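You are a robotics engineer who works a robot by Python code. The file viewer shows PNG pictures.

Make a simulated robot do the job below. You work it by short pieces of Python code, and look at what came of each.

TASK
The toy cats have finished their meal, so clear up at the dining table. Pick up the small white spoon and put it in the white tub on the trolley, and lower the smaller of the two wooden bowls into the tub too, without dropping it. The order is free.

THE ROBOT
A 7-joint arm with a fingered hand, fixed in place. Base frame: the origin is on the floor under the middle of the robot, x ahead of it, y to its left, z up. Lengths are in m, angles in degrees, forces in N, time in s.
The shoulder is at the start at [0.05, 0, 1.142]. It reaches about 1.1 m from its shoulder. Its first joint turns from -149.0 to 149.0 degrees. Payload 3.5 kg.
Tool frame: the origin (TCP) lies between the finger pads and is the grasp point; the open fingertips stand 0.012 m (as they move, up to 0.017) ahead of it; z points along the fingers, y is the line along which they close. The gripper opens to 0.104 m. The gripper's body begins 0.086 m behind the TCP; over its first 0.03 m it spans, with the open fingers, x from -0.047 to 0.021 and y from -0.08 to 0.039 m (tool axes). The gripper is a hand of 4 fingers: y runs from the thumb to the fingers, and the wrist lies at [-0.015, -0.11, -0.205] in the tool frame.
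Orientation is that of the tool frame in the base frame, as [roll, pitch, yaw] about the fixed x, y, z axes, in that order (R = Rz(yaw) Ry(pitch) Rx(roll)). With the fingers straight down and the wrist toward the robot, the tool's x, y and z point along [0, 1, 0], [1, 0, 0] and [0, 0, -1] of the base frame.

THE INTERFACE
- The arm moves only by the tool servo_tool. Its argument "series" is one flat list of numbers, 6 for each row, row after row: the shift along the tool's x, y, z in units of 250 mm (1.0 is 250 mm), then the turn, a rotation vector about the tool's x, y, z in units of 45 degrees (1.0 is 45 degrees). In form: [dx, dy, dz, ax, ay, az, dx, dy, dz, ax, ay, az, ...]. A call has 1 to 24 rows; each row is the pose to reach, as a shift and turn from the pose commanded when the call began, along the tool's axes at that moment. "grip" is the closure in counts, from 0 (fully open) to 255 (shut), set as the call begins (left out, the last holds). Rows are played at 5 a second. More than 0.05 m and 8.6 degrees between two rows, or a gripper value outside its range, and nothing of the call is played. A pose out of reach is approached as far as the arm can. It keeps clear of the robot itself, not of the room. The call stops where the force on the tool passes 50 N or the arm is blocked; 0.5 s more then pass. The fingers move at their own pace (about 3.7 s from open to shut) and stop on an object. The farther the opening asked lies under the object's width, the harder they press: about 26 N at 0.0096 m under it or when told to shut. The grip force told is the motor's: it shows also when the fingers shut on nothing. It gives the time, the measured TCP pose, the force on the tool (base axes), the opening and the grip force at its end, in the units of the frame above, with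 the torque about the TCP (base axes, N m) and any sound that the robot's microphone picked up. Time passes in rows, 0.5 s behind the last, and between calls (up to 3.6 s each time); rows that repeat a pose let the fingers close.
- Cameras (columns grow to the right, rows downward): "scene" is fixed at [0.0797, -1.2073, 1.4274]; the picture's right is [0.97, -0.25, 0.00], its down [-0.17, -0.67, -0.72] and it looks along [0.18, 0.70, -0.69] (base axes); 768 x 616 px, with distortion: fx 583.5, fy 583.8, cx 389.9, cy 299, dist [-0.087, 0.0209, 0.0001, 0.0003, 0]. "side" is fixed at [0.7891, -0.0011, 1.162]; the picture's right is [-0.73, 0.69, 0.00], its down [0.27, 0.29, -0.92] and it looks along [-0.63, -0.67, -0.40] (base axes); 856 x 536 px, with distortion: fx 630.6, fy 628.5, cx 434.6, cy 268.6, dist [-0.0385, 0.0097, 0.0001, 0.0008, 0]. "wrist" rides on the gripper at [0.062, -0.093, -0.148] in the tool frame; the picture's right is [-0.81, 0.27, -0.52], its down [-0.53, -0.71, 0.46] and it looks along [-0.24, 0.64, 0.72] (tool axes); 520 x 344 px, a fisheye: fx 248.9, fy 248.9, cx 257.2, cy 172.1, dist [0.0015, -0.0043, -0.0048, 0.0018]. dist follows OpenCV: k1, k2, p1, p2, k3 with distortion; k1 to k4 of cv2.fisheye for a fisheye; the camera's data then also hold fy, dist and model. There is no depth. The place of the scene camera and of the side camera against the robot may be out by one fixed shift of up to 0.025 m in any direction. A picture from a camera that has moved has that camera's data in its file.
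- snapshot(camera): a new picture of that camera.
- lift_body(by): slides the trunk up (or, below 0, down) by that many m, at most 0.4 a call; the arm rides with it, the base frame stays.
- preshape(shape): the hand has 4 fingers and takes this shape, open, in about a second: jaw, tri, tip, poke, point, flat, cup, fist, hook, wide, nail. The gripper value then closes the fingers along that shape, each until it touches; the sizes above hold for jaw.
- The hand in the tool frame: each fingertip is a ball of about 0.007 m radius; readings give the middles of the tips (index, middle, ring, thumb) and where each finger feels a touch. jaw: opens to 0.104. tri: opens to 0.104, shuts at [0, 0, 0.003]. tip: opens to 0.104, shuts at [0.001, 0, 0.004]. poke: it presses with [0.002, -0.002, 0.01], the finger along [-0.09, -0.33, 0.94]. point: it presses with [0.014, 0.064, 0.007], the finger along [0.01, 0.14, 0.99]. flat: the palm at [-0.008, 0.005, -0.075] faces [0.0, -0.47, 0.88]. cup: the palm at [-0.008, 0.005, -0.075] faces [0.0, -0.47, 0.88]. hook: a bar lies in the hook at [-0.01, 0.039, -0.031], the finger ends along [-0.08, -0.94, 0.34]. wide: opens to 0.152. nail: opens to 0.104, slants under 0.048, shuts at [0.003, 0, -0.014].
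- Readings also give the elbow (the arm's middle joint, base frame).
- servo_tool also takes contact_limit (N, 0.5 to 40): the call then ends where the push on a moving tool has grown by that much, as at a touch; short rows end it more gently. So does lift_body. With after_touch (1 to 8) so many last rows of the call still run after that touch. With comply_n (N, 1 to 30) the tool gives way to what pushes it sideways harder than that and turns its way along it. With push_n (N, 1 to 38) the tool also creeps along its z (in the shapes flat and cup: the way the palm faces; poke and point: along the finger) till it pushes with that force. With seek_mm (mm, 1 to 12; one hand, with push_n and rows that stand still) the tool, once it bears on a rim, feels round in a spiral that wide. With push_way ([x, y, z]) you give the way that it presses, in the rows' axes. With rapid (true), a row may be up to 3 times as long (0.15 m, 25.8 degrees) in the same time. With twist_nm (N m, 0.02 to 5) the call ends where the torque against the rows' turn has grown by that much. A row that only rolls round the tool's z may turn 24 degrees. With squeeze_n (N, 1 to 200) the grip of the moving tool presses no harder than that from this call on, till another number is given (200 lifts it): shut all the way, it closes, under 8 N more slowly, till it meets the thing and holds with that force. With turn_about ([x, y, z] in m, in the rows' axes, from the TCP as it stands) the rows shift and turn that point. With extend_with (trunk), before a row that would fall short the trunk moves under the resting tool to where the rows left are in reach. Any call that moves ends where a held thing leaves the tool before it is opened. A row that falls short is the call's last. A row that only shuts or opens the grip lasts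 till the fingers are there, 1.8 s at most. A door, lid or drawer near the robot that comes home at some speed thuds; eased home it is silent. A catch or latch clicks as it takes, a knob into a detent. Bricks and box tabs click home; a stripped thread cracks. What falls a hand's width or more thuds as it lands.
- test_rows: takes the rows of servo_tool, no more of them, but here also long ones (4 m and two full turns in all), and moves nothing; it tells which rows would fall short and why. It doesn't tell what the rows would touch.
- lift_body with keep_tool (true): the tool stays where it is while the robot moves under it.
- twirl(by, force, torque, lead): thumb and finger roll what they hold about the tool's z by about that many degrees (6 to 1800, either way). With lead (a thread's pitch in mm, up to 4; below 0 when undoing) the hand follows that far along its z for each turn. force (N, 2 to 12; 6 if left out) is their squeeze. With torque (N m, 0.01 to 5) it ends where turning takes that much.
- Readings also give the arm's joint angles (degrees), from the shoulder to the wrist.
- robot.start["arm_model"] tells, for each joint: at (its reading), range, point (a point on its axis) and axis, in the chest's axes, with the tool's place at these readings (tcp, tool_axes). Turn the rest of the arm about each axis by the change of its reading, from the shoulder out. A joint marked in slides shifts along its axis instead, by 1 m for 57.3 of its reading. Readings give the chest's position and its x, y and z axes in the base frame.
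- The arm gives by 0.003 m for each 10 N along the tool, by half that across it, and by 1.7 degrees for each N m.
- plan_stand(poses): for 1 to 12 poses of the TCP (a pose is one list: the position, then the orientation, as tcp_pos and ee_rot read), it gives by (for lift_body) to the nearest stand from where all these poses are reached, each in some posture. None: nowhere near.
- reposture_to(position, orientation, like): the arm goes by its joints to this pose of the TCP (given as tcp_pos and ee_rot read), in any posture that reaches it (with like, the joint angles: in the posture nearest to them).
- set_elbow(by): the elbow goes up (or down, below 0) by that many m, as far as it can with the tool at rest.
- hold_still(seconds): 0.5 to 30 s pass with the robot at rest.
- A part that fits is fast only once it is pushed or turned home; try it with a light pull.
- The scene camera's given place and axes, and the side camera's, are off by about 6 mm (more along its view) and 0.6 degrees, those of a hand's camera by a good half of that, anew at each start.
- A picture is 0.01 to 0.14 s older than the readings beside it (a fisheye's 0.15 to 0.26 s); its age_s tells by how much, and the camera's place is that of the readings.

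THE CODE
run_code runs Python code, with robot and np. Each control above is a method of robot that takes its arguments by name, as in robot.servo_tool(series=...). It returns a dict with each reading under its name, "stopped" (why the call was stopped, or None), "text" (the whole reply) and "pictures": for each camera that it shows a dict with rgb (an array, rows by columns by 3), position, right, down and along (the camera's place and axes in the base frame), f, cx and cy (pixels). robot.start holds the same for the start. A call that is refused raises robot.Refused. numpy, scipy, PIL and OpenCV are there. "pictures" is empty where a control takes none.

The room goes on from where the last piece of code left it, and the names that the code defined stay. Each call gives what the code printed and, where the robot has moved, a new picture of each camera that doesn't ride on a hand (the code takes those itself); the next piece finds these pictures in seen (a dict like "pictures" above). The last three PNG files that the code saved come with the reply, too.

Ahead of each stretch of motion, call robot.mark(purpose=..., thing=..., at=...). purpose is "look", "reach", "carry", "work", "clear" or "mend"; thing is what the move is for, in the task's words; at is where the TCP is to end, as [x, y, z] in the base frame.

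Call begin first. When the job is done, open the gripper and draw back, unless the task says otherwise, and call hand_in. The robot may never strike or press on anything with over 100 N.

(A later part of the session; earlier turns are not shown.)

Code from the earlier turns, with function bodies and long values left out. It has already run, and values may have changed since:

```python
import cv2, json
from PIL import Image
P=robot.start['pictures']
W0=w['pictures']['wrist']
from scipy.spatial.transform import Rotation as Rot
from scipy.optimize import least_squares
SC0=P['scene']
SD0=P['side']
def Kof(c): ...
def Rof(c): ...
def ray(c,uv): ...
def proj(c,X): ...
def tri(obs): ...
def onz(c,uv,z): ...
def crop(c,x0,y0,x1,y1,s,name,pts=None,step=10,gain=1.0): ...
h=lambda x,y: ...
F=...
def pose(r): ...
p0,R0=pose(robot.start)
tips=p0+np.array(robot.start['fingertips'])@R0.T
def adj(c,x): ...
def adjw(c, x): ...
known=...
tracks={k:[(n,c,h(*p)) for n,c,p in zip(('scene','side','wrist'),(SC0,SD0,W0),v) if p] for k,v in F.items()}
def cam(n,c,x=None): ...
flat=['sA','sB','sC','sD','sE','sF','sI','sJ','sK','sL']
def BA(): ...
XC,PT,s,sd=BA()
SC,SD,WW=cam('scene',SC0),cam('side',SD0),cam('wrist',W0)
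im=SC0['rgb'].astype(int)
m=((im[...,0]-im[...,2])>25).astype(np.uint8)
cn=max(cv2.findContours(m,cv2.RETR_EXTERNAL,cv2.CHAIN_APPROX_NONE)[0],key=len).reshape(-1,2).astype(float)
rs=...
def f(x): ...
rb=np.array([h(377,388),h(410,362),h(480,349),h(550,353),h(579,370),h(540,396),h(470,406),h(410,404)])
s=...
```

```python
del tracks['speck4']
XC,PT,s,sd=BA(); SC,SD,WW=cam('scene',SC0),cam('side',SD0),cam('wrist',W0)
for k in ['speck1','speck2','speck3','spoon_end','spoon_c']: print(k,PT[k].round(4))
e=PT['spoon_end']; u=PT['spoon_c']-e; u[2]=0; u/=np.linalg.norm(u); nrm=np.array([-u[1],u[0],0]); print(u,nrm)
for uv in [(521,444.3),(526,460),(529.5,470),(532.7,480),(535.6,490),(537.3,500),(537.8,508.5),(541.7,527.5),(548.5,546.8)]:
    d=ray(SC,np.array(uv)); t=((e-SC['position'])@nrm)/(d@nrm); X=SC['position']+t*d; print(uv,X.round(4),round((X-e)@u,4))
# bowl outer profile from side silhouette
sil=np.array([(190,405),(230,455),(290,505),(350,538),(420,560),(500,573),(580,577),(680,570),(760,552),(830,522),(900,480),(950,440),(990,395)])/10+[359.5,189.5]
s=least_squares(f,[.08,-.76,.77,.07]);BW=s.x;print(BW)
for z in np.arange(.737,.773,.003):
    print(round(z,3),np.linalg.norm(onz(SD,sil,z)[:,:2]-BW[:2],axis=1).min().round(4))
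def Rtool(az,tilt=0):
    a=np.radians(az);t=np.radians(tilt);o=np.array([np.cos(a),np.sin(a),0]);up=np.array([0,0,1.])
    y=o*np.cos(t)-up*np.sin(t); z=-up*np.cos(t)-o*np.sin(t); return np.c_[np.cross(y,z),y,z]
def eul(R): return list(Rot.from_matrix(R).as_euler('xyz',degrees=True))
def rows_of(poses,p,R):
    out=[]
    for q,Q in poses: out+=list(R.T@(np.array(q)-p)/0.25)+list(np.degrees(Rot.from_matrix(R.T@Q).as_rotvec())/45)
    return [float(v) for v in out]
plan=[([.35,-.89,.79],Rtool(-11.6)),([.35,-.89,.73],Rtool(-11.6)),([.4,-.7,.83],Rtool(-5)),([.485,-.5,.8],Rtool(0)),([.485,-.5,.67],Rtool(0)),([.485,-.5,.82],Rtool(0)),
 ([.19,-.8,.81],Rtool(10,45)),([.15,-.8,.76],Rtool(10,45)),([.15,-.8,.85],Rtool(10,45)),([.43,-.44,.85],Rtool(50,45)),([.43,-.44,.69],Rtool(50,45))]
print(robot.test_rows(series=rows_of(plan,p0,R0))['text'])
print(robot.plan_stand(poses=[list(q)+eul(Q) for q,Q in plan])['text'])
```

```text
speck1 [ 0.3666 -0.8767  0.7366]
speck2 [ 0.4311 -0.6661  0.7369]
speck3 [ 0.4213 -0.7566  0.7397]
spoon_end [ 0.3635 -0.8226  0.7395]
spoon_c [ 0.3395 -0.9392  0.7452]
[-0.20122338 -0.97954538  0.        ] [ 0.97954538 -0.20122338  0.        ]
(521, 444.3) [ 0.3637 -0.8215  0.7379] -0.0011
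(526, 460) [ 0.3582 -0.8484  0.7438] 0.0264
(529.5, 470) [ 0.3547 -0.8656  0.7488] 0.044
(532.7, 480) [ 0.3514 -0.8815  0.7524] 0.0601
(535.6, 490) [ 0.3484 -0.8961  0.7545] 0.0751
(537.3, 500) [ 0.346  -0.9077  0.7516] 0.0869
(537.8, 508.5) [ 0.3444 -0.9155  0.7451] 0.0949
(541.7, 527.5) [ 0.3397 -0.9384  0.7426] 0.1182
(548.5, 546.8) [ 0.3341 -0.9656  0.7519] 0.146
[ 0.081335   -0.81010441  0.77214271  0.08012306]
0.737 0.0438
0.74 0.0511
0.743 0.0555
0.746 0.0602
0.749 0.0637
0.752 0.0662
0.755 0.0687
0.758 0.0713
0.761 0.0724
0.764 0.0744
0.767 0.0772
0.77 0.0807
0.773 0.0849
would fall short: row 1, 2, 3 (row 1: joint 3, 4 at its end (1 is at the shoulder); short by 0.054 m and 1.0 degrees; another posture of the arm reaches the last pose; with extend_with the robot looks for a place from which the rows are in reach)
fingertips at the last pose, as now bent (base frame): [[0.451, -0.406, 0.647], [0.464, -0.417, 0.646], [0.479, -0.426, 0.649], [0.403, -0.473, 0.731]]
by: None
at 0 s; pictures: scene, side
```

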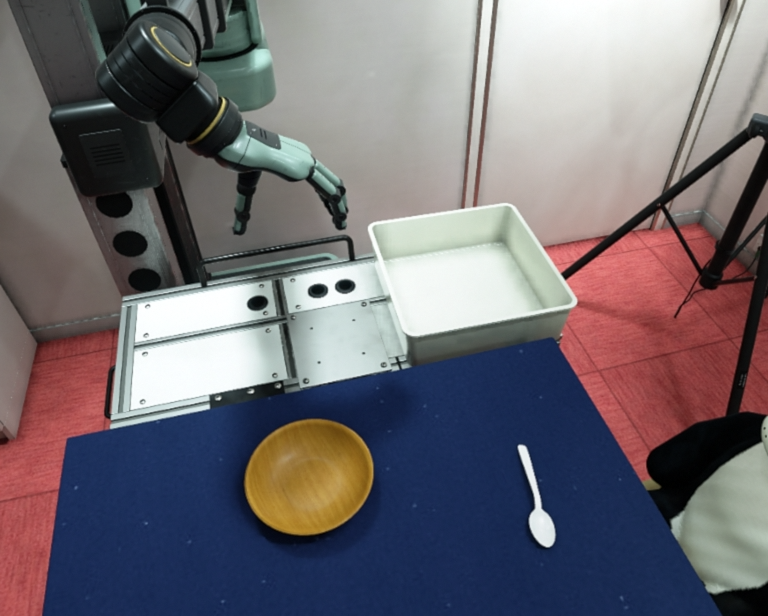

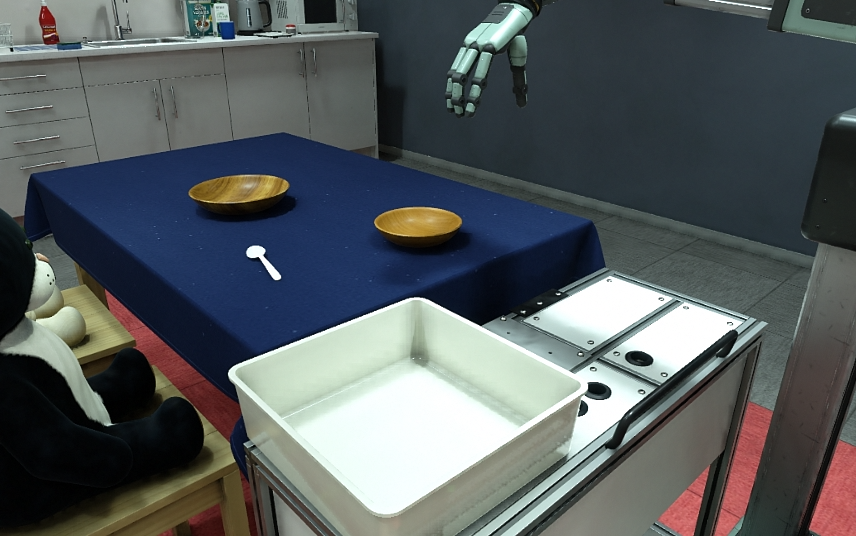

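```python
def Rsp(az,lean): return Rtool(az)@Rot.from_euler('y',-lean,degrees=True).as_matrix()
RS=Rsp(-11.6,13); print(RS.round(3))
G=np.array([.3503,-.887,.756])
for pl in ([(G-RS[:,2]*.04,RS),(G,RS),(G+RS[:,2]*.012,RS)],
           [([.4,-.7,.83],Rsp(-5,13)),([.485,-.5,.8],Rsp(0,13)),([.485,-.5,.68],Rsp(0,13))]+plan[5:]):
    print(robot.test_rows(series=rows_of(pl,p0,R0))['text'])
```

```text
[[ 0.196  0.98  -0.045]
 [ 0.954 -0.201 -0.22 ]
 [-0.225  0.    -0.974]]
would fall short: row 2, 3 (row 2: joint 3, 4 at its end (1 is at the shoulder); short by 0.008 m and 0.0 degrees; the last pose is in reach with the trunk moved by -0.1 m; with extend_with the robot looks for a place from which the rows are in reach)
fingertips at the last pose, as now bent (base frame): [[0.408, -0.896, 0.74], [0.406, -0.913, 0.743], [0.402, -0.928, 0.75], [0.292, -0.878, 0.742]]
every row is in reach
fingertips at the last pose, as now bent (base frame): [[0.451, -0.406, 0.647], [0.464, -0.417, 0.646], [0.479, -0.426, 0.649], [0.403, -0.473, 0.731]]
at 0 s; pictures: scene, side
```

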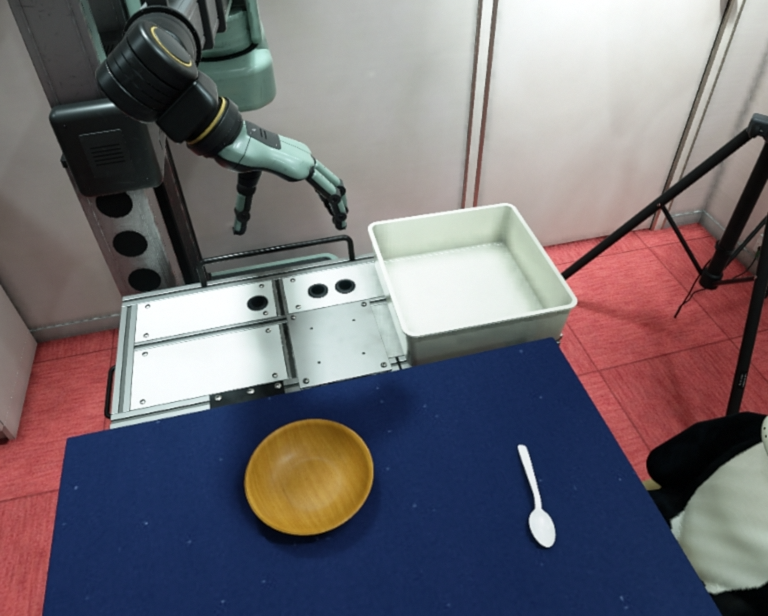

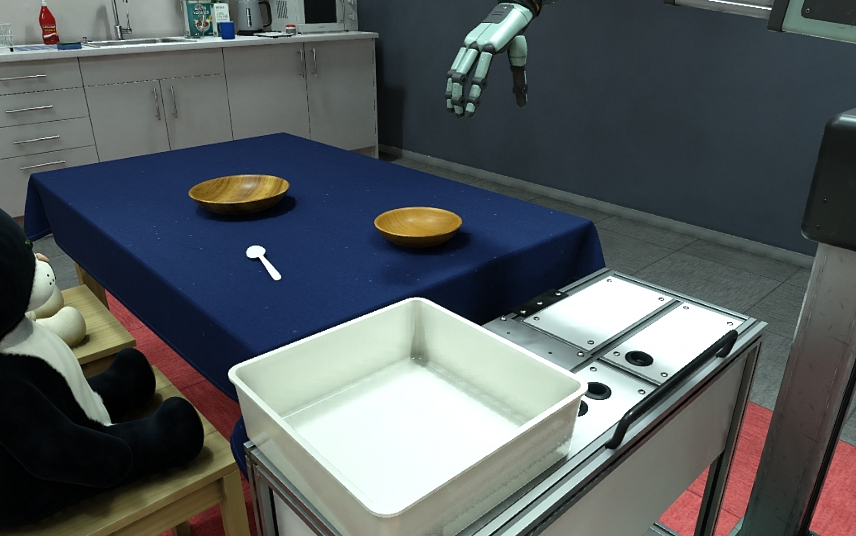

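```python
from scipy.spatial.transform import Slerp
from math import comb
last=robot.start
def show(r):
    print(r['text'])
def bez(ctrl,Ra,Rb,n,rot_span=(0,1)):
    ctrl=np.array(ctrl,float);k=len(ctrl)-1;t=np.linspace(0,1,400)
    C=sum(comb(k,i)*((1-t)**(k-i)*t**i)[:,None]*ctrl[i] for i in range(k+1))
    L=np.r_[0,np.cumsum(np.linalg.norm(np.diff(C,axis=0),axis=1))];L=L/max(L[-1],1e-9)
    sl=Slerp([0,1],Rot.from_matrix([Ra,Rb]));out=[]
    for i in range(1,n+1):
        s=.5-.5*np.cos(np.pi*i/n)
        q=np.array([np.interp(s,L,C[:,j]) for j in range(3)])
        a=np.clip((s-rot_span[0])/(rot_span[1]-rot_span[0]),0,1)
        out.append((q,sl(a).as_matrix()))
    return out
def play(poses,**kw):
    global last
    p,R=pose(last)
    last=robot.servo_tool(series=rows_of(poses,p,R),**kw); show(last); return last
def cnt(gap): return int(round(255*(1-gap/0.104)))
def snap(c): return robot.snapshot(camera=c)['pictures'][c]
RS=Rsp(-11.6,14)
HV=G-RS[:,2]*.04
robot.mark(purpose='reach',thing='small white spoon',at=[float(v) for v in G])
last=robot.preshape(shape='tri'); show(last)
last=robot.lift_body(by=-0.12); show(last)
W1=snap('wrist'); SC1=snap('scene'); SD1=snap('side'); r1=last
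p,R=pose(last)
print(robot.test_rows(series=rows_of([(HV,RS),(G,RS),(G+RS[:,2]*.012,RS)],p,R))['text'])
path=bez([p,HV+[-.04,.06,.07],HV],R,RS,18)
play(path,grip=cnt(.03))
W2=snap('wrist'); SC2=snap('scene'); SD2=snap('side'); r2=last
p,R=pose(last); tp=p+np.array(last['fingertips'])@R.T
crop(W2,0,0,520,344,3,'a.png',proj(cam('wrist',W2),tp),step=20)
crop(SC2,470,400,600,560,7,'b.png',proj(cam('scene',SC2),tp))
crop(SD2,210,180,330,295,9,'c.png',proj(cam('side',SD2),tp))
```

```text
time: 0.9
tcp_pos: [0.1127, -0.6067, 1.0056]
ee_rot: [179.8, 0.1, 90.0]
contact_force: [-0.1, 0.6, 0.1]
ft_torque: [0.01, 0.01, 0.02]
finger_gap: 0.1021
gripper_force: 0.1
shape: tri
fingertips: [[0.0082, 0.0581, 0.0029], [-0.0088, 0.0593, 0.0036], [-0.0252, -0.0066, -0.0501], [-0.0003, -0.059, 0.0014]]
joint angles: [94.3, 96.3, 6.5, 6.5, 37.4, -97.6, -89.6]
elbow: [0.0083, -0.5213, 1.1997]
trunk travel left (down, up): [-0.627, 0.083]
chest position: [-0.0011, -0.0002, 1.1417]
chest axes: [[1.0, 0.0, 0.0011], [0.0, 1.0, 0.0005], [-0.0011, -0.0005, 1.0]]
time: 2.8
tcp_pos: [0.1129, -0.6069, 0.8854]
ee_rot: [179.9, 0.1, 90.0]
contact_force: [0.7, -0.3, -0.3]
ft_torque: [0.0, 0.0, 0.0]
finger_gap: 0.1021
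gripper_force: 0.0
shape: tri
fingertips: [[0.0082, 0.0581, 0.0029], [-0.0088, 0.0593, 0.0036], [-0.0244, -0.0066, -0.0548], [0.0001, -0.0595, 0.0017]]
joint angles: [94.3, 96.4, 6.5, 6.5, 37.3, -97.7, -89.5]
elbow: [0.0102, -0.5219, 1.0801]
trunk travel left (down, up): [-0.507, 0.203]
chest position: [-0.0026, 0.0003, 1.0208]
chest axes: [[1.0, 0.0, 0.0011], [0.0, 1.0, 0.0005], [-0.0011, -0.0005, 1.0]]
every row is in reach
fingertips at the last pose, as now bent (base frame): [[0.408, -0.895, 0.739], [0.406, -0.911, 0.742], [0.341, -0.899, 0.804], [0.291, -0.878, 0.742]]
time: 7.3
tcp_pos: [0.3523, -0.8782, 0.7944]
ee_rot: [179.8, 13.8, 78.5]
contact_force: [-0.2, -0.1, 0.0]
ft_torque: [0.0, 0.0, 0.01]
finger_gap: 0.031
gripper_force: 0.1
shape: tri
fingertips: [[0.0079, 0.0219, 0.0036], [-0.0096, 0.022, 0.0051], [-0.0244, -0.0066, -0.0548], [0.0, -0.0228, 0.004]]
joint angles: [76.2, 88.4, 12.8, 12.8, 31.3, -63.0, -77.5]
elbow: [0.2271, -0.7254, 1.0006]
joints allow a turn about the tool's z of: [140.0, -10.0]
trunk travel left (down, up): [-0.507, 0.203]
chest position: [-0.0023, -0.0001, 1.0208]
chest axes: [[1.0, 0.0, 0.0008], [0.0, 1.0, 0.0009], [-0.0008, -0.0009, 1.0]]
at 7 s; pictures: scene, side, a.png, b.png, c.png
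```

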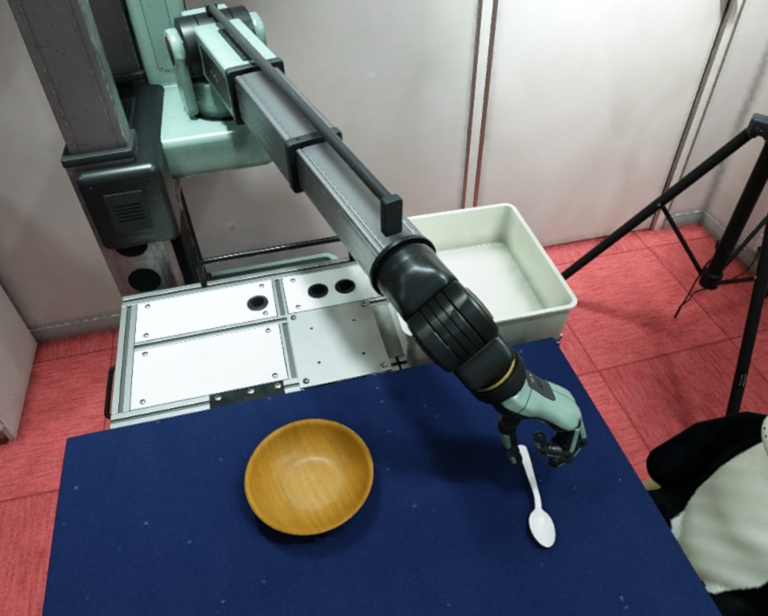

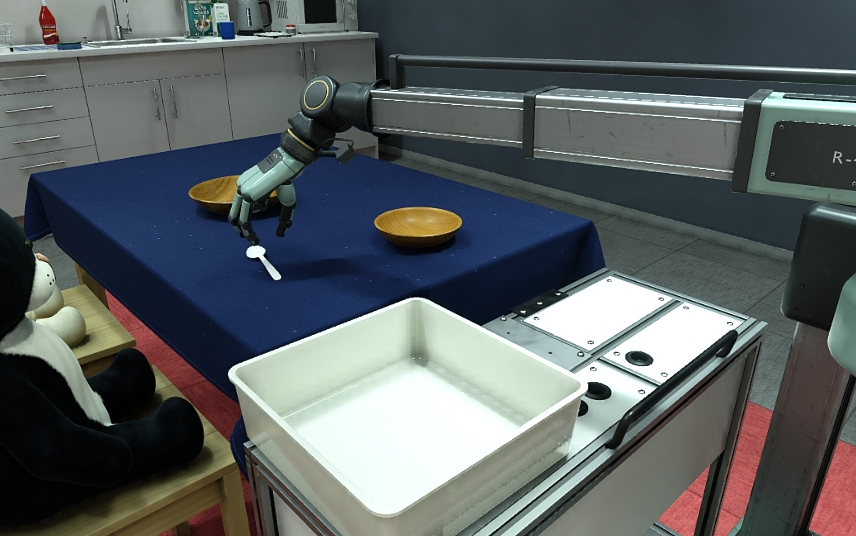

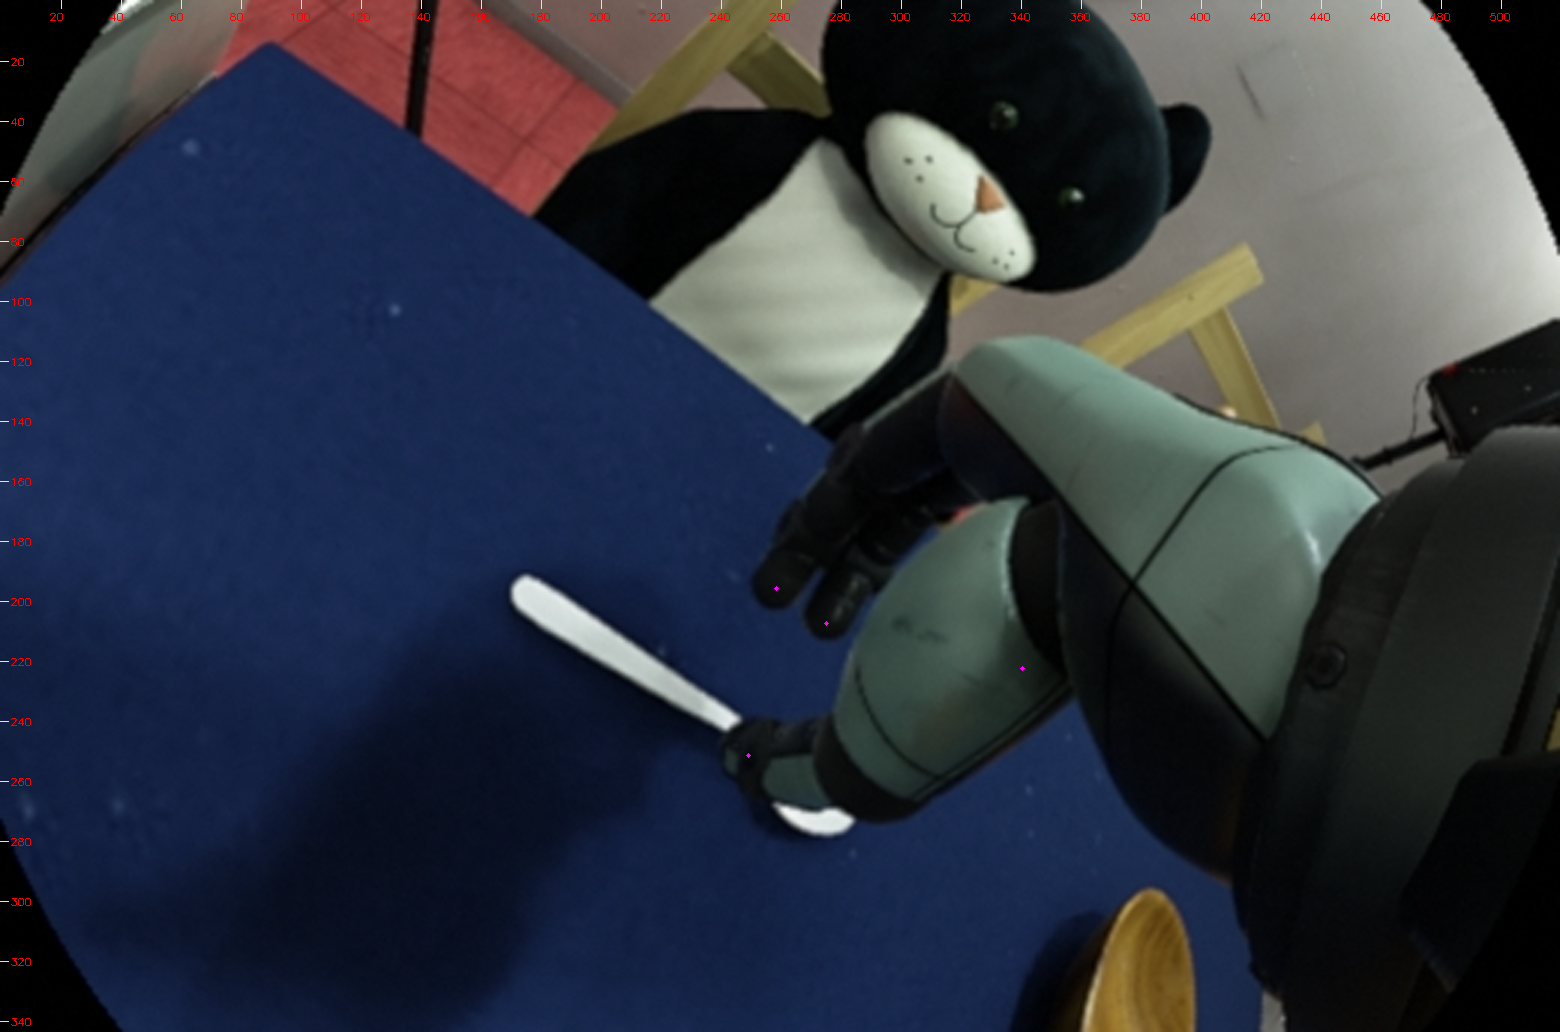

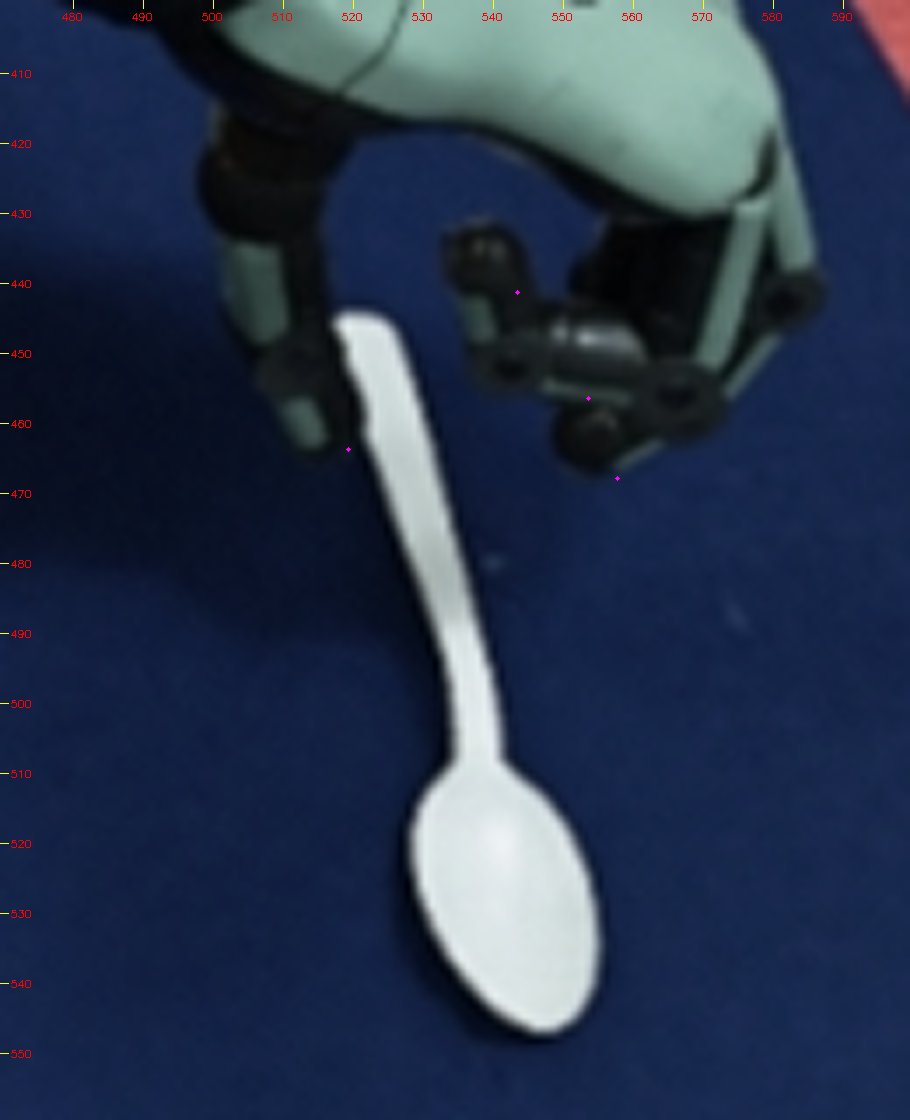

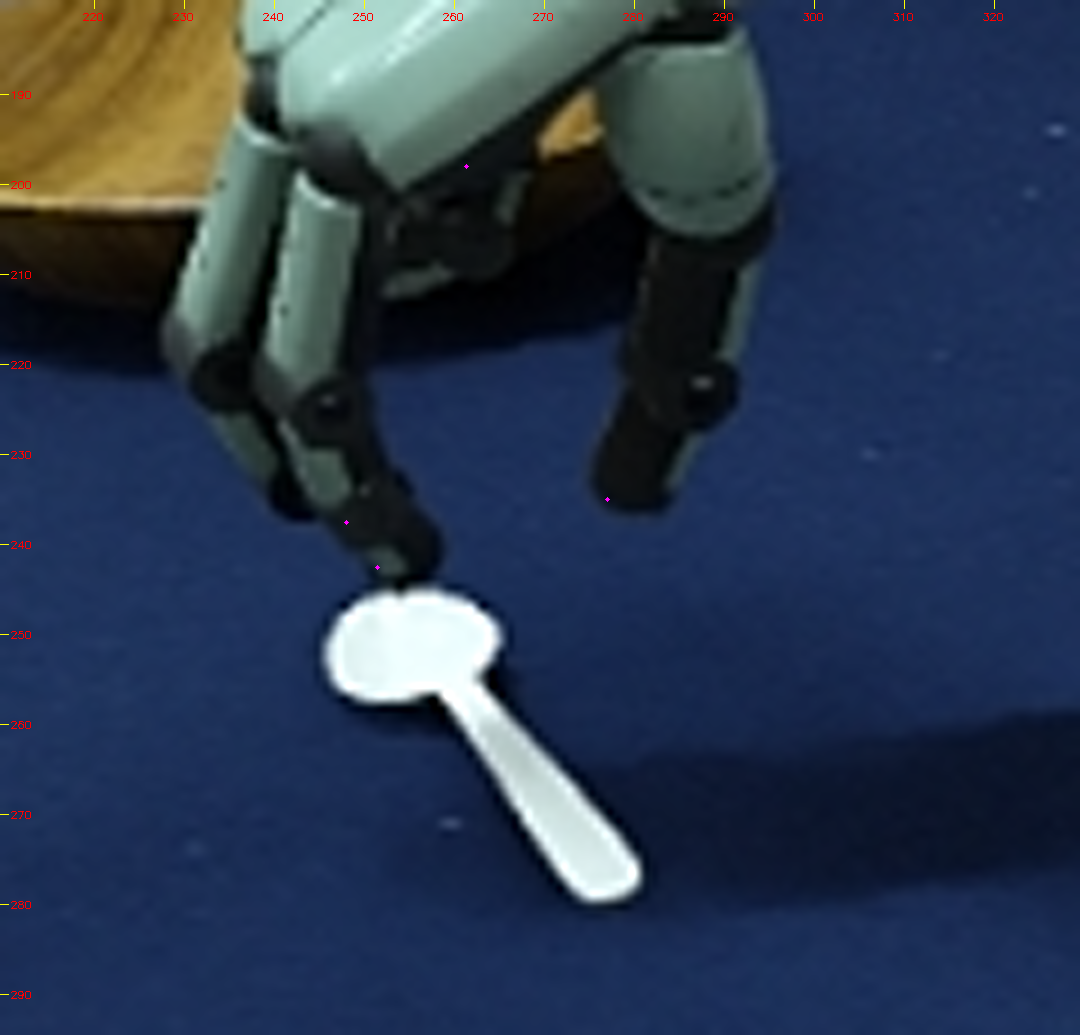

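```python
crop(W2,160,170,300,290,9,'a.png',gain=1.6)
p1,R1=pose(r1); tp1=p1+np.array(r1['fingertips'])@R1.T
a=crop(SC1,230,240,370,330,7,'b.png',proj(cam('scene',SC1),tp1),gain=1.3)
b=crop(SD1,420,120,560,210,7,'b.png',proj(cam('side',SD1),tp1),gain=1.8)
Image.fromarray(np.vstack([a,b])).save('b.png')
crop(W1,0,0,520,344,3,'c.png',proj(cam('wrist',W1),np.vstack([tp1,list(PT.values())])),step=20)
for k in ['speck1','speck2','speck3','spoon_end']: print(k,proj(cam('wrist',W2),PT[k]))
for Wc,r in ((W0,robot.start),(W1,r1),(W2,r2)):
    p,R=pose(r); print(R.T@(Wc['position']-p), (Rof(Wc)@R).round(4).ravel())
```

```text
speck1 [217.51539072 218.30785109]
speck2 [56.81941824 45.90593677]
speck3 [127.20349968 101.09857132]
spoon_end [166.23634654 194.66556558]
[ 0.06164544 -0.0948452  -0.14607357] [-0.8104  0.2753 -0.5172 -0.5329 -0.7132  0.4554 -0.2435  0.6446  0.7247]
[ 0.06064317 -0.09384293 -0.14737008] [-0.8115  0.2742 -0.5161 -0.5315 -0.7134  0.4567 -0.243   0.6449  0.7246]
[ 0.06257589 -0.09319976 -0.14564746] [-0.8086  0.2767 -0.5192 -0.5345 -0.7142  0.4519 -0.2457  0.6429  0.7254]
at 7 s; pictures: a.png, b.png, c.png
```

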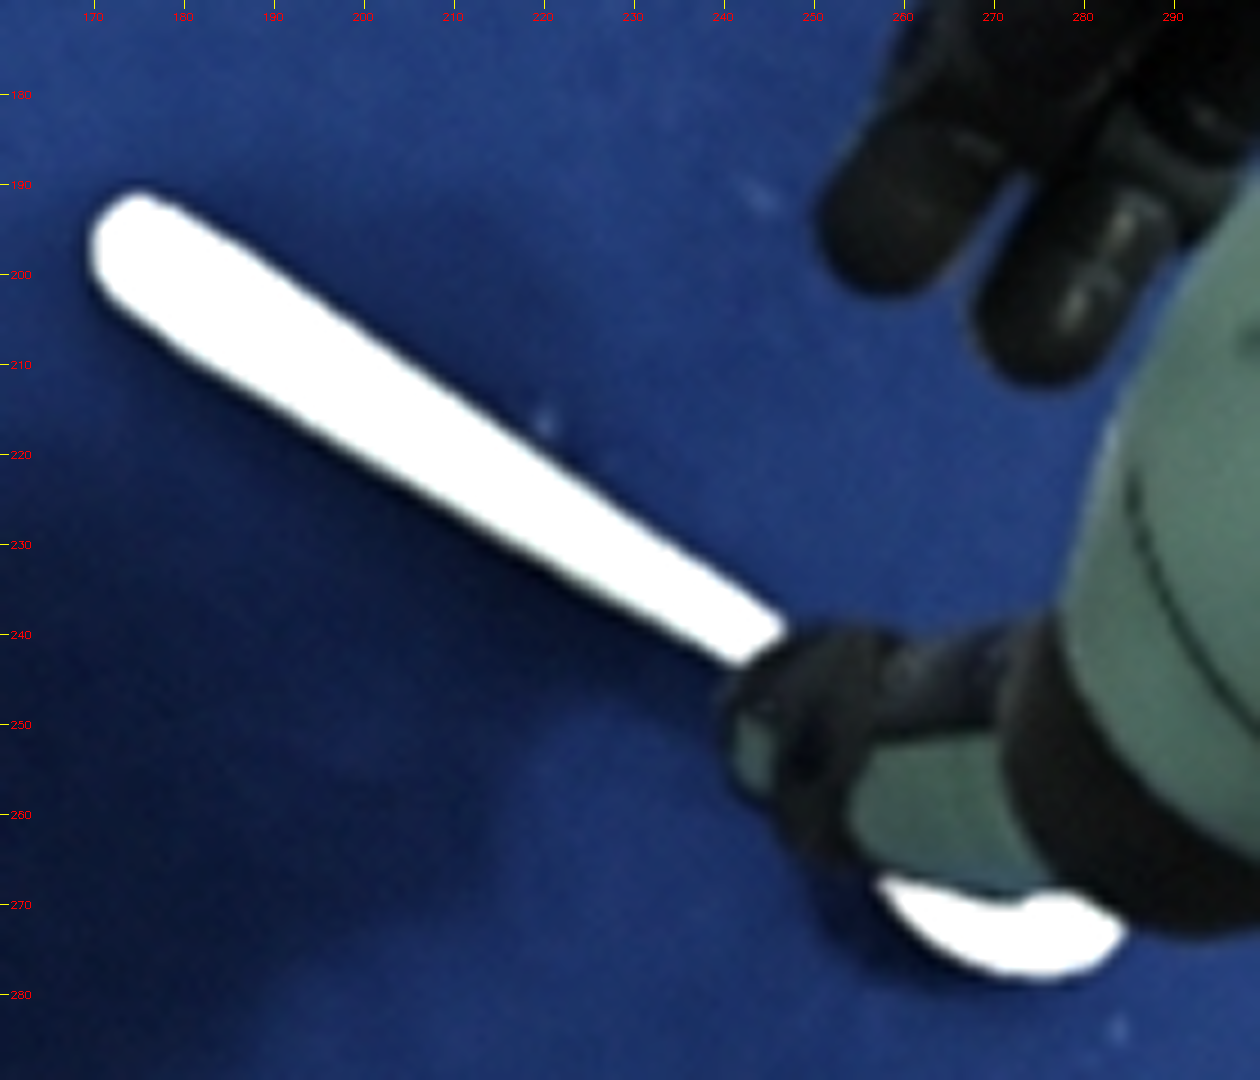

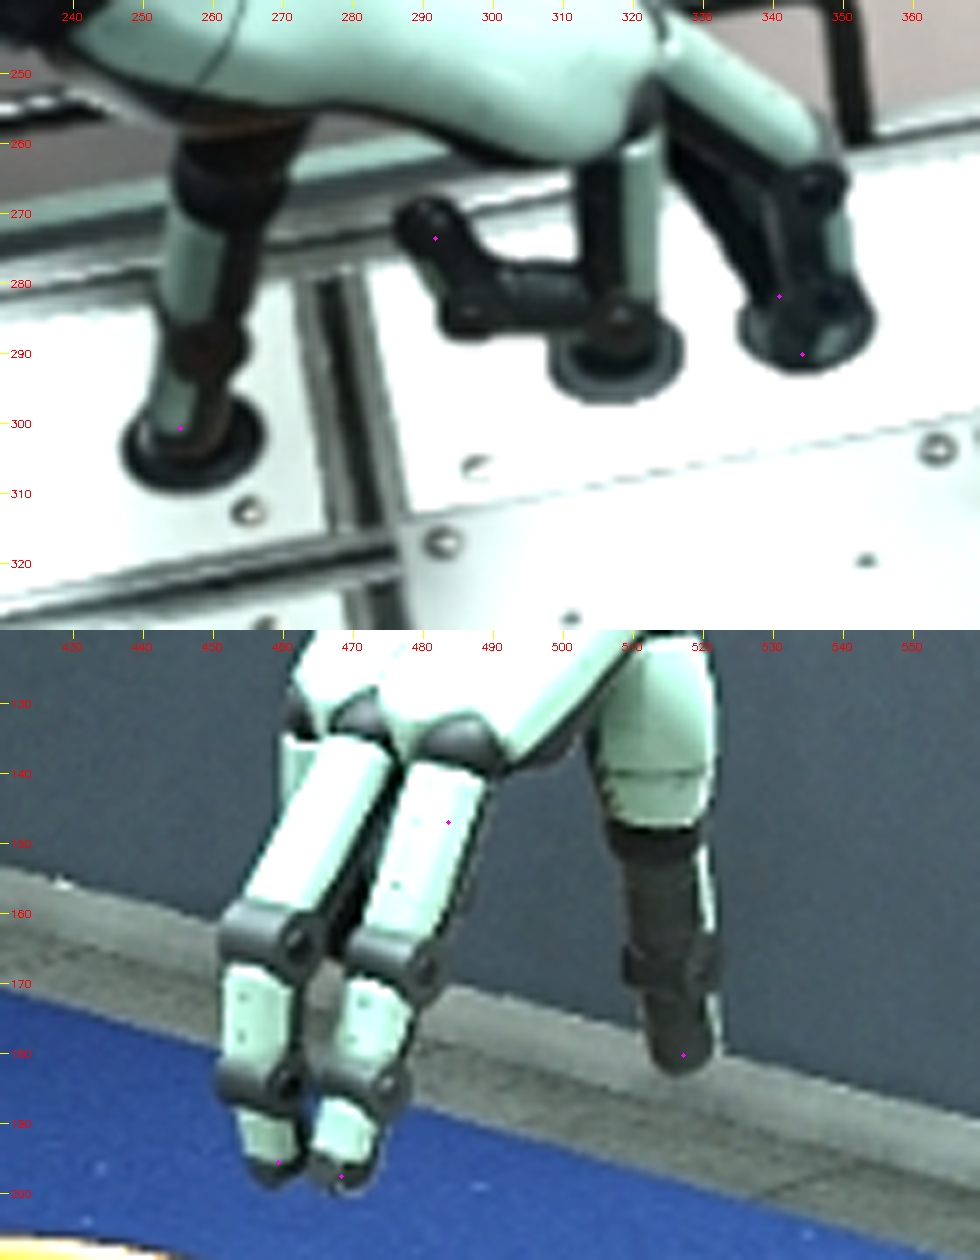

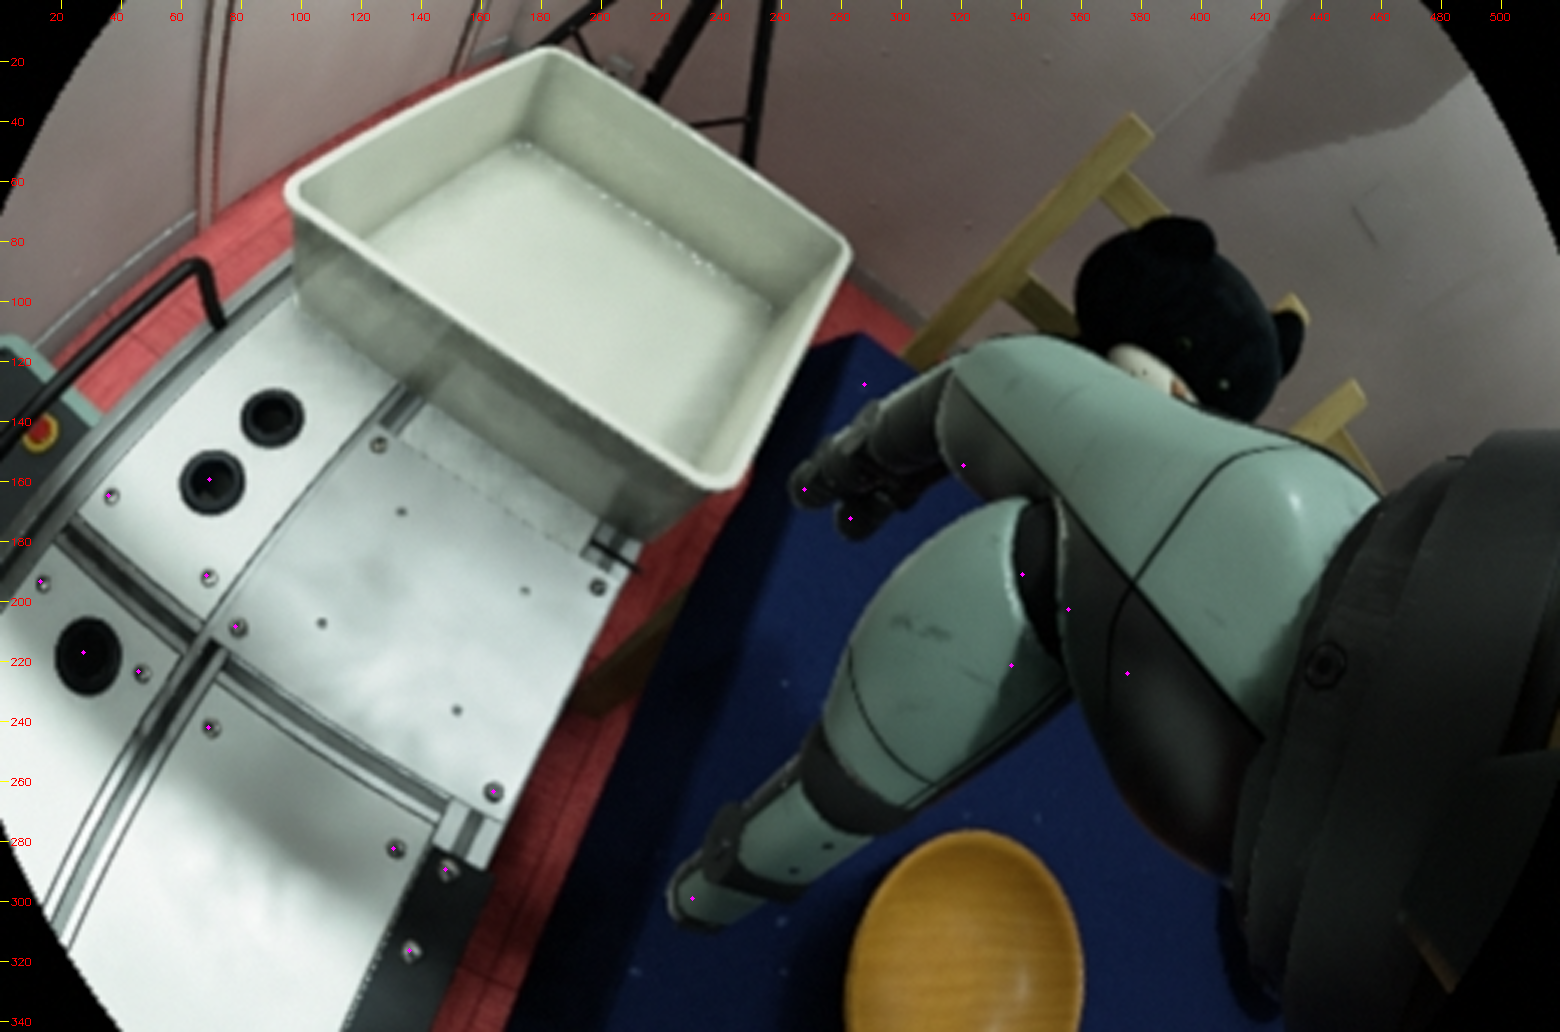

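```python
mp=[];mR=[]
for Wc,r in ((W0,robot.start),(W1,r1),(W2,r2)):
    p,R=pose(r); mp.append(R.T@(Wc['position']-p)); mR.append(Rof(Wc)@R)
MP=np.mean(mp,0); MR=Rot.from_matrix(mR).mean().as_matrix()
def wfix(Wc,r):
    p,R=pose(r); Wc['position']=p+R@MP; Wc['right'],Wc['down'],Wc['along']=MR@R.T; return Wc
for Wc,r in ((W0,robot.start),(W1,r1),(W2,r2)): wfix(Wc,r)
p2,R2=pose(r2); tp2=p2+np.array(r2['fingertips'])@R2.T
t3=lambda x,y:np.array([x/3-1/3,y/3-1/3])
known+=[('scene',SC0,tp2[3],(515.8,459.8)),('scene',SC0,tp2[1],(554,462)),('scene',SC0,tp2[2],(539,436.5)),
 ('side',SD0,tp2[3],(279.7,232.3)),('side',SD0,tp2[0],(254.3,240.3)),
 ('wrist',W2,tp2[0],(258.3,194.5)),('wrist',W2,tp2[1],(275.7,205)),('wrist',W2,tp2[3],(249,250.5)),
 ('scene',SC0,tp1[2],(291.8,272.5)),('scene',SC0,tp1[3],(255.5,299.3)),('side',SD0,tp1[3],(516.8,178.6)),('side',SD0,tp1[0],(468.7,195.2)),('side',SD0,tp1[1],(458.7,194.6))]
for k,uv in {'hole1':(88,656),'hole2':(212,482),'sA':(43,584),'sB':(142,673),'sC':(211,728),'sD':(396,849),'sE':(111,496),'sF':(209,577),'sG':(238,628),'sH':(494,792),'sM':(448,870),'sN':(411,951)}.items():
    tracks[k].append(('wrist',W1,t3(*uv)))
tracks['speck1'].append(('wrist',W2,np.array([220.2,216.6])))
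tracks['speck2'].append(('wrist',W2,t3(190,148)))
tracks['speck3'].append(('wrist',W2,t3(395,310)))
tracks['spoon_end'].append(('wrist',W2,np.array([170.6,194.3])))
tracks['speck5']=[('scene',SC0,h(1240,958)),('wrist',W2,t3(770,447))]
tracks['speck6']=[('scene',SC0,np.array([574.8,487.8])),('wrist',W2,np.array([244.3,191.8]))]
XC,PT,s,sd=BA(); SC,SD,WW=cam('scene',SC0),cam('side',SD0),cam('wrist',W2)
print(XC.reshape(3,6).round(4), s.cost); print(s.fun[18:18+2*len(known)].round(1))
for k in ['speck1','speck2','speck3','speck5','speck6','spoon_end','spoon_c','tcorner','sA','sH']:
    print(k,PT[k].round(4),[np.round(proj(cam(n,c),PT[k])-uv,1) for n,c,uv in tracks[k]])
# handle centre lines
def cl(img,vs,u0,u1,axis):
    g=img.astype(float)[...,0]; out=[]
    for v in vs:
        l=(g[v,u0:u1] if axis==0 else g[u0:u1,v]); w=np.clip((l-50)/(l.max()-50),0,1); c=(w*np.arange(u0,u1)).sum()/w.sum()
        out.append((c,v,w.sum()) if axis==0 else (v,c,w.sum()))
    return np.array(out)
cs=cl(SC0['rgb'],range(450,508,4),510,550,0); cw=cl(W2['rgb'],range(178,241,2),185,248,1)
co=np.polyfit(cw[:,0],cw[:,1],2)
for uu,vv,wd in cs:
    zs=np.linspace(.725,.77,200); X=np.array([onz(SC,np.array([uu,vv]),z) for z in zs]); q=proj(WW,X); er=q[:,1]-np.polyval(co,q[:,0]); i=np.abs(er).argmin()
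    print(vv,round(wd,1),X[i].round(4),q[i].round(1),er[[0,-1]].round(1),(R2.T@(X[i]-p2)).round(4),proj(SD,X[i]).round(1))
print(cl(SD0['rgb'],range(258,279,3),255,290,0).round(1))
```

```text
[[ 0.0145  0.0099  0.0009 -0.0076  0.0131 -0.0019]
 [ 0.0184  0.0099 -0.0083  0.0023 -0.0031  0.0041]
 [-0.0007 -0.0049  0.0013 -0.0061 -0.0126 -0.0055]] 46.31727860527372
[ 0.6 -1.6 -0.5 -0.3 -0.6 -1.  -0.3  0.5  1.4 -0.5  1.1 -1.1  0.7  1.3
 -0.8  0.5  1.5 -1.5  0.  -0.7 -0.5  1.6  0.4  0.9 -0.1  0.9  0.2  0.1
 -0.   0.4 -1.1  1.7 -0.1 -1.4  0.3 -0.5  0.9 -0.7  0.1  0.4 -0.1  0.7
  1.2 -0.9]
speck1 [ 0.3701 -0.8818  0.7317] [array([ 0.1, -0.1]), array([-0.,  0.]), array([-0. ,  0.1])]
speck2 [ 0.4351 -0.6683  0.7314] [array([-0.2, -0.2]), array([-0.5,  0.1]), array([ 0.5, -0.2]), array([-0.3,  0.2])]
speck3 [ 0.4253 -0.7593  0.7342] [array([-0.3, -0.4]), array([0.1, 0.3]), array([0.4, 0.1])]
speck5 [ 0.4723 -0.9091  0.7316] [array([-0.1,  0.1]), array([ 0.1, -0.2])]
speck6 [ 0.4092 -0.9044  0.7313] [array([-0.1,  0.1]), array([ 0. , -0.1])]
spoon_end [ 0.3666 -0.8269  0.7343] [array([0.2, 0. ]), array([0.4, 0.1]), array([ 0.1, -0. ])]
spoon_c [ 0.3426 -0.9454  0.7406] [array([-0.2, -0. ]), array([-0.2, -0. ])]
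tcorner [-0.2505 -0.6552  0.7287] [array([-0.2, -0.2]), array([-0.3,  0.2])]
sA [ 0.0491 -0.3222  0.6535] [array([-0. , -0.2]), array([-0.2, -0.2]), array([-0. ,  0.3]), array([-0.1, -0.3])]
sH [ 0.0991 -0.5831  0.6603] [array([-0.1, -0.1]), array([0.2, 0.2]), array([0.1, 0.2]), array([ 0.3, -0.2])]
450.0 8.6 [ 0.3632 -0.8378  0.7386] [182.5 202.2] [ 2.2 -6.5] [0.0539 0.0024 0.0443] [276.4 274. ]
454.0 8.9 [ 0.3623 -0.8441  0.739 ] [188.7 206.2] [ 2.4 -6.5] [0.0476 0.0028 0.0454] [274.8 272.4]
458.0 8.7 [ 0.3613 -0.8506  0.7397] [195.  210.2] [ 2.5 -6.4] [0.0411 0.0031 0.0462] [273.3 270.7]
462.0 8.5 [ 0.3599 -0.8572  0.7411] [201.7 214.5] [ 2.8 -6.1] [0.0342 0.0031 0.0466] [271.9 268.5]
466.0 8.0 [ 0.359  -0.8634  0.7415] [207.5 218.1] [ 2.9 -6.1] [0.028  0.0034 0.0476] [270.5 267. ]
470.0 7.6 [ 0.358  -0.8695  0.742 ] [213.1 221.6] [ 3. -6.] [0.0219 0.0037 0.0486] [269.1 265.5]
474.0 7.2 [ 0.3565 -0.876   0.7435] [219.6 225.7] [ 3.3 -5.7] [0.0151 0.0035 0.0487] [267.8 263.2]
478.0 7.0 [ 0.3556 -0.8818  0.7438] [224.7 228.8] [ 3.3 -5.7] [0.0093 0.0038 0.0499] [266.5 262. ]
482.0 6.7 [ 0.3551 -0.8873  0.7433] [229.  231.6] [ 3.3 -5.7] [0.0041 0.0044 0.0516] [265.1 261.2]
486.0 6.0 [ 0.354  -0.8933  0.7442] [234.4 234.9] [ 3.4 -5.6] [-0.0021  0.0045  0.0522] [263.9 259.5]
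490.0 5.7 [ 0.3527 -0.8992  0.7451] [239.6 238.1] [ 3.6 -5.4] [-0.0082  0.0044  0.0528] [262.7 257.8]
494.0 5.5 [ 0.3517 -0.9049  0.7456] [244.3 241. ] [ 3.7 -5.2] [-0.0138  0.0046  0.0537] [261.6 256.5]
498.0 5.7 [ 0.3498 -0.9112  0.7478] [250.4 244.8] [ 4.2 -4.8] [-0.0207  0.0039  0.0531] [260.6 253.9]
502.0 6.1 [ 0.3464 -0.9182  0.7526] [258.7 249.8] [ 5.1 -3.8] [-0.0293  0.002   0.0503] [260.  249.7]
506.0 6.1 [ 0.3425 -0.9255  0.7582] [267.8 255.4] [ 6.3 -2.6] [-0.0383 -0.0003  0.0466] [259.6 244.9]
[[262.3 258.    5.5]
 [264.8 261.    6.5]
 [267.2 264.    7.3]
 [269.4 267.    8.3]
 [271.8 270.    8.7]
 [274.  273.    9.3]
 [275.8 276.    9.2]]
at 7 s; pictures: none, as the robot has not moved
```

```python
p,R=pose(last)
G=p+R@np.array([-.003,.0045,.0488]); RG=R@Rot.from_euler('z',-1.5,degrees=True).as_matrix()
path=bez([p,p+R@np.array([-.003,.0045,.025]),G],R,RG,7)
t=robot.test_rows(series=rows_of(path,p,R))['text'];print(t)
if 'every row' in t:
    robot.mark(purpose='reach',thing='small white spoon',at=[float(v) for v in G])
    play(path,contact_limit=4)
    W3=wfix(snap('wrist'),last); SC3=snap('scene'); SD3=snap('side'); r3=last
    p,R=pose(last); tp=p+np.array(last['fingertips'])@R.T
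    HL=np.array([[0.3613,-0.8506,0.7397],[0.358,-0.8695,0.742],[0.3556,-0.8818,0.7438],[0.354,-0.8933,0.7442],[0.3517,-0.9049,0.7456]])
    crop(W3,150,160,300,280,8,'a.png',proj(cam('wrist',W3),np.vstack([tp,HL])),gain=1.5)
    crop(SC3,490,430,590,555,8,'b.png',proj(SC,tp),gain=1.5)
    crop(SD3,225,220,305,295,12,'c.png',proj(SD,tp),gain=1.8)
```

```text
every row is in reach
fingertips at the last pose, as now bent (base frame): [[0.377, -0.89, 0.742], [0.374, -0.906, 0.746], [0.346, -0.903, 0.807], [0.331, -0.89, 0.745]]
time: 10.0
tcp_pos: [0.3536, -0.8936, 0.7483]
ee_rot: [-179.7, 13.7, 80.0]
contact_force: [-0.4, -0.1, 0.4]
ft_torque: [0.0, 0.02, 0.03]
finger_gap: 0.031
gripper_force: 0.0
shape: tri
fingertips: [[0.0079, 0.0219, 0.0036], [-0.0096, 0.022, 0.0051], [-0.0244, -0.0066, -0.0548], [0.0, -0.0228, 0.004]]
joint angles: [76.4, 85.4, 13.4, 13.3, 32.3, -61.6, -80.5]
elbow: [0.2294, -0.7413, 0.9629]
joints allow a turn about the tool's z of: [130.0, 0.0]
trunk travel left (down, up): [-0.507, 0.203]
chest position: [-0.0023, -0.0001, 1.0208]
chest axes: [[1.0, 0.0, 0.0008], [0.0, 1.0, 0.0009], [-0.0008, -0.0009, 1.0]]
at 10 s; pictures: scene, side, a.png, b.png, c.png
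```

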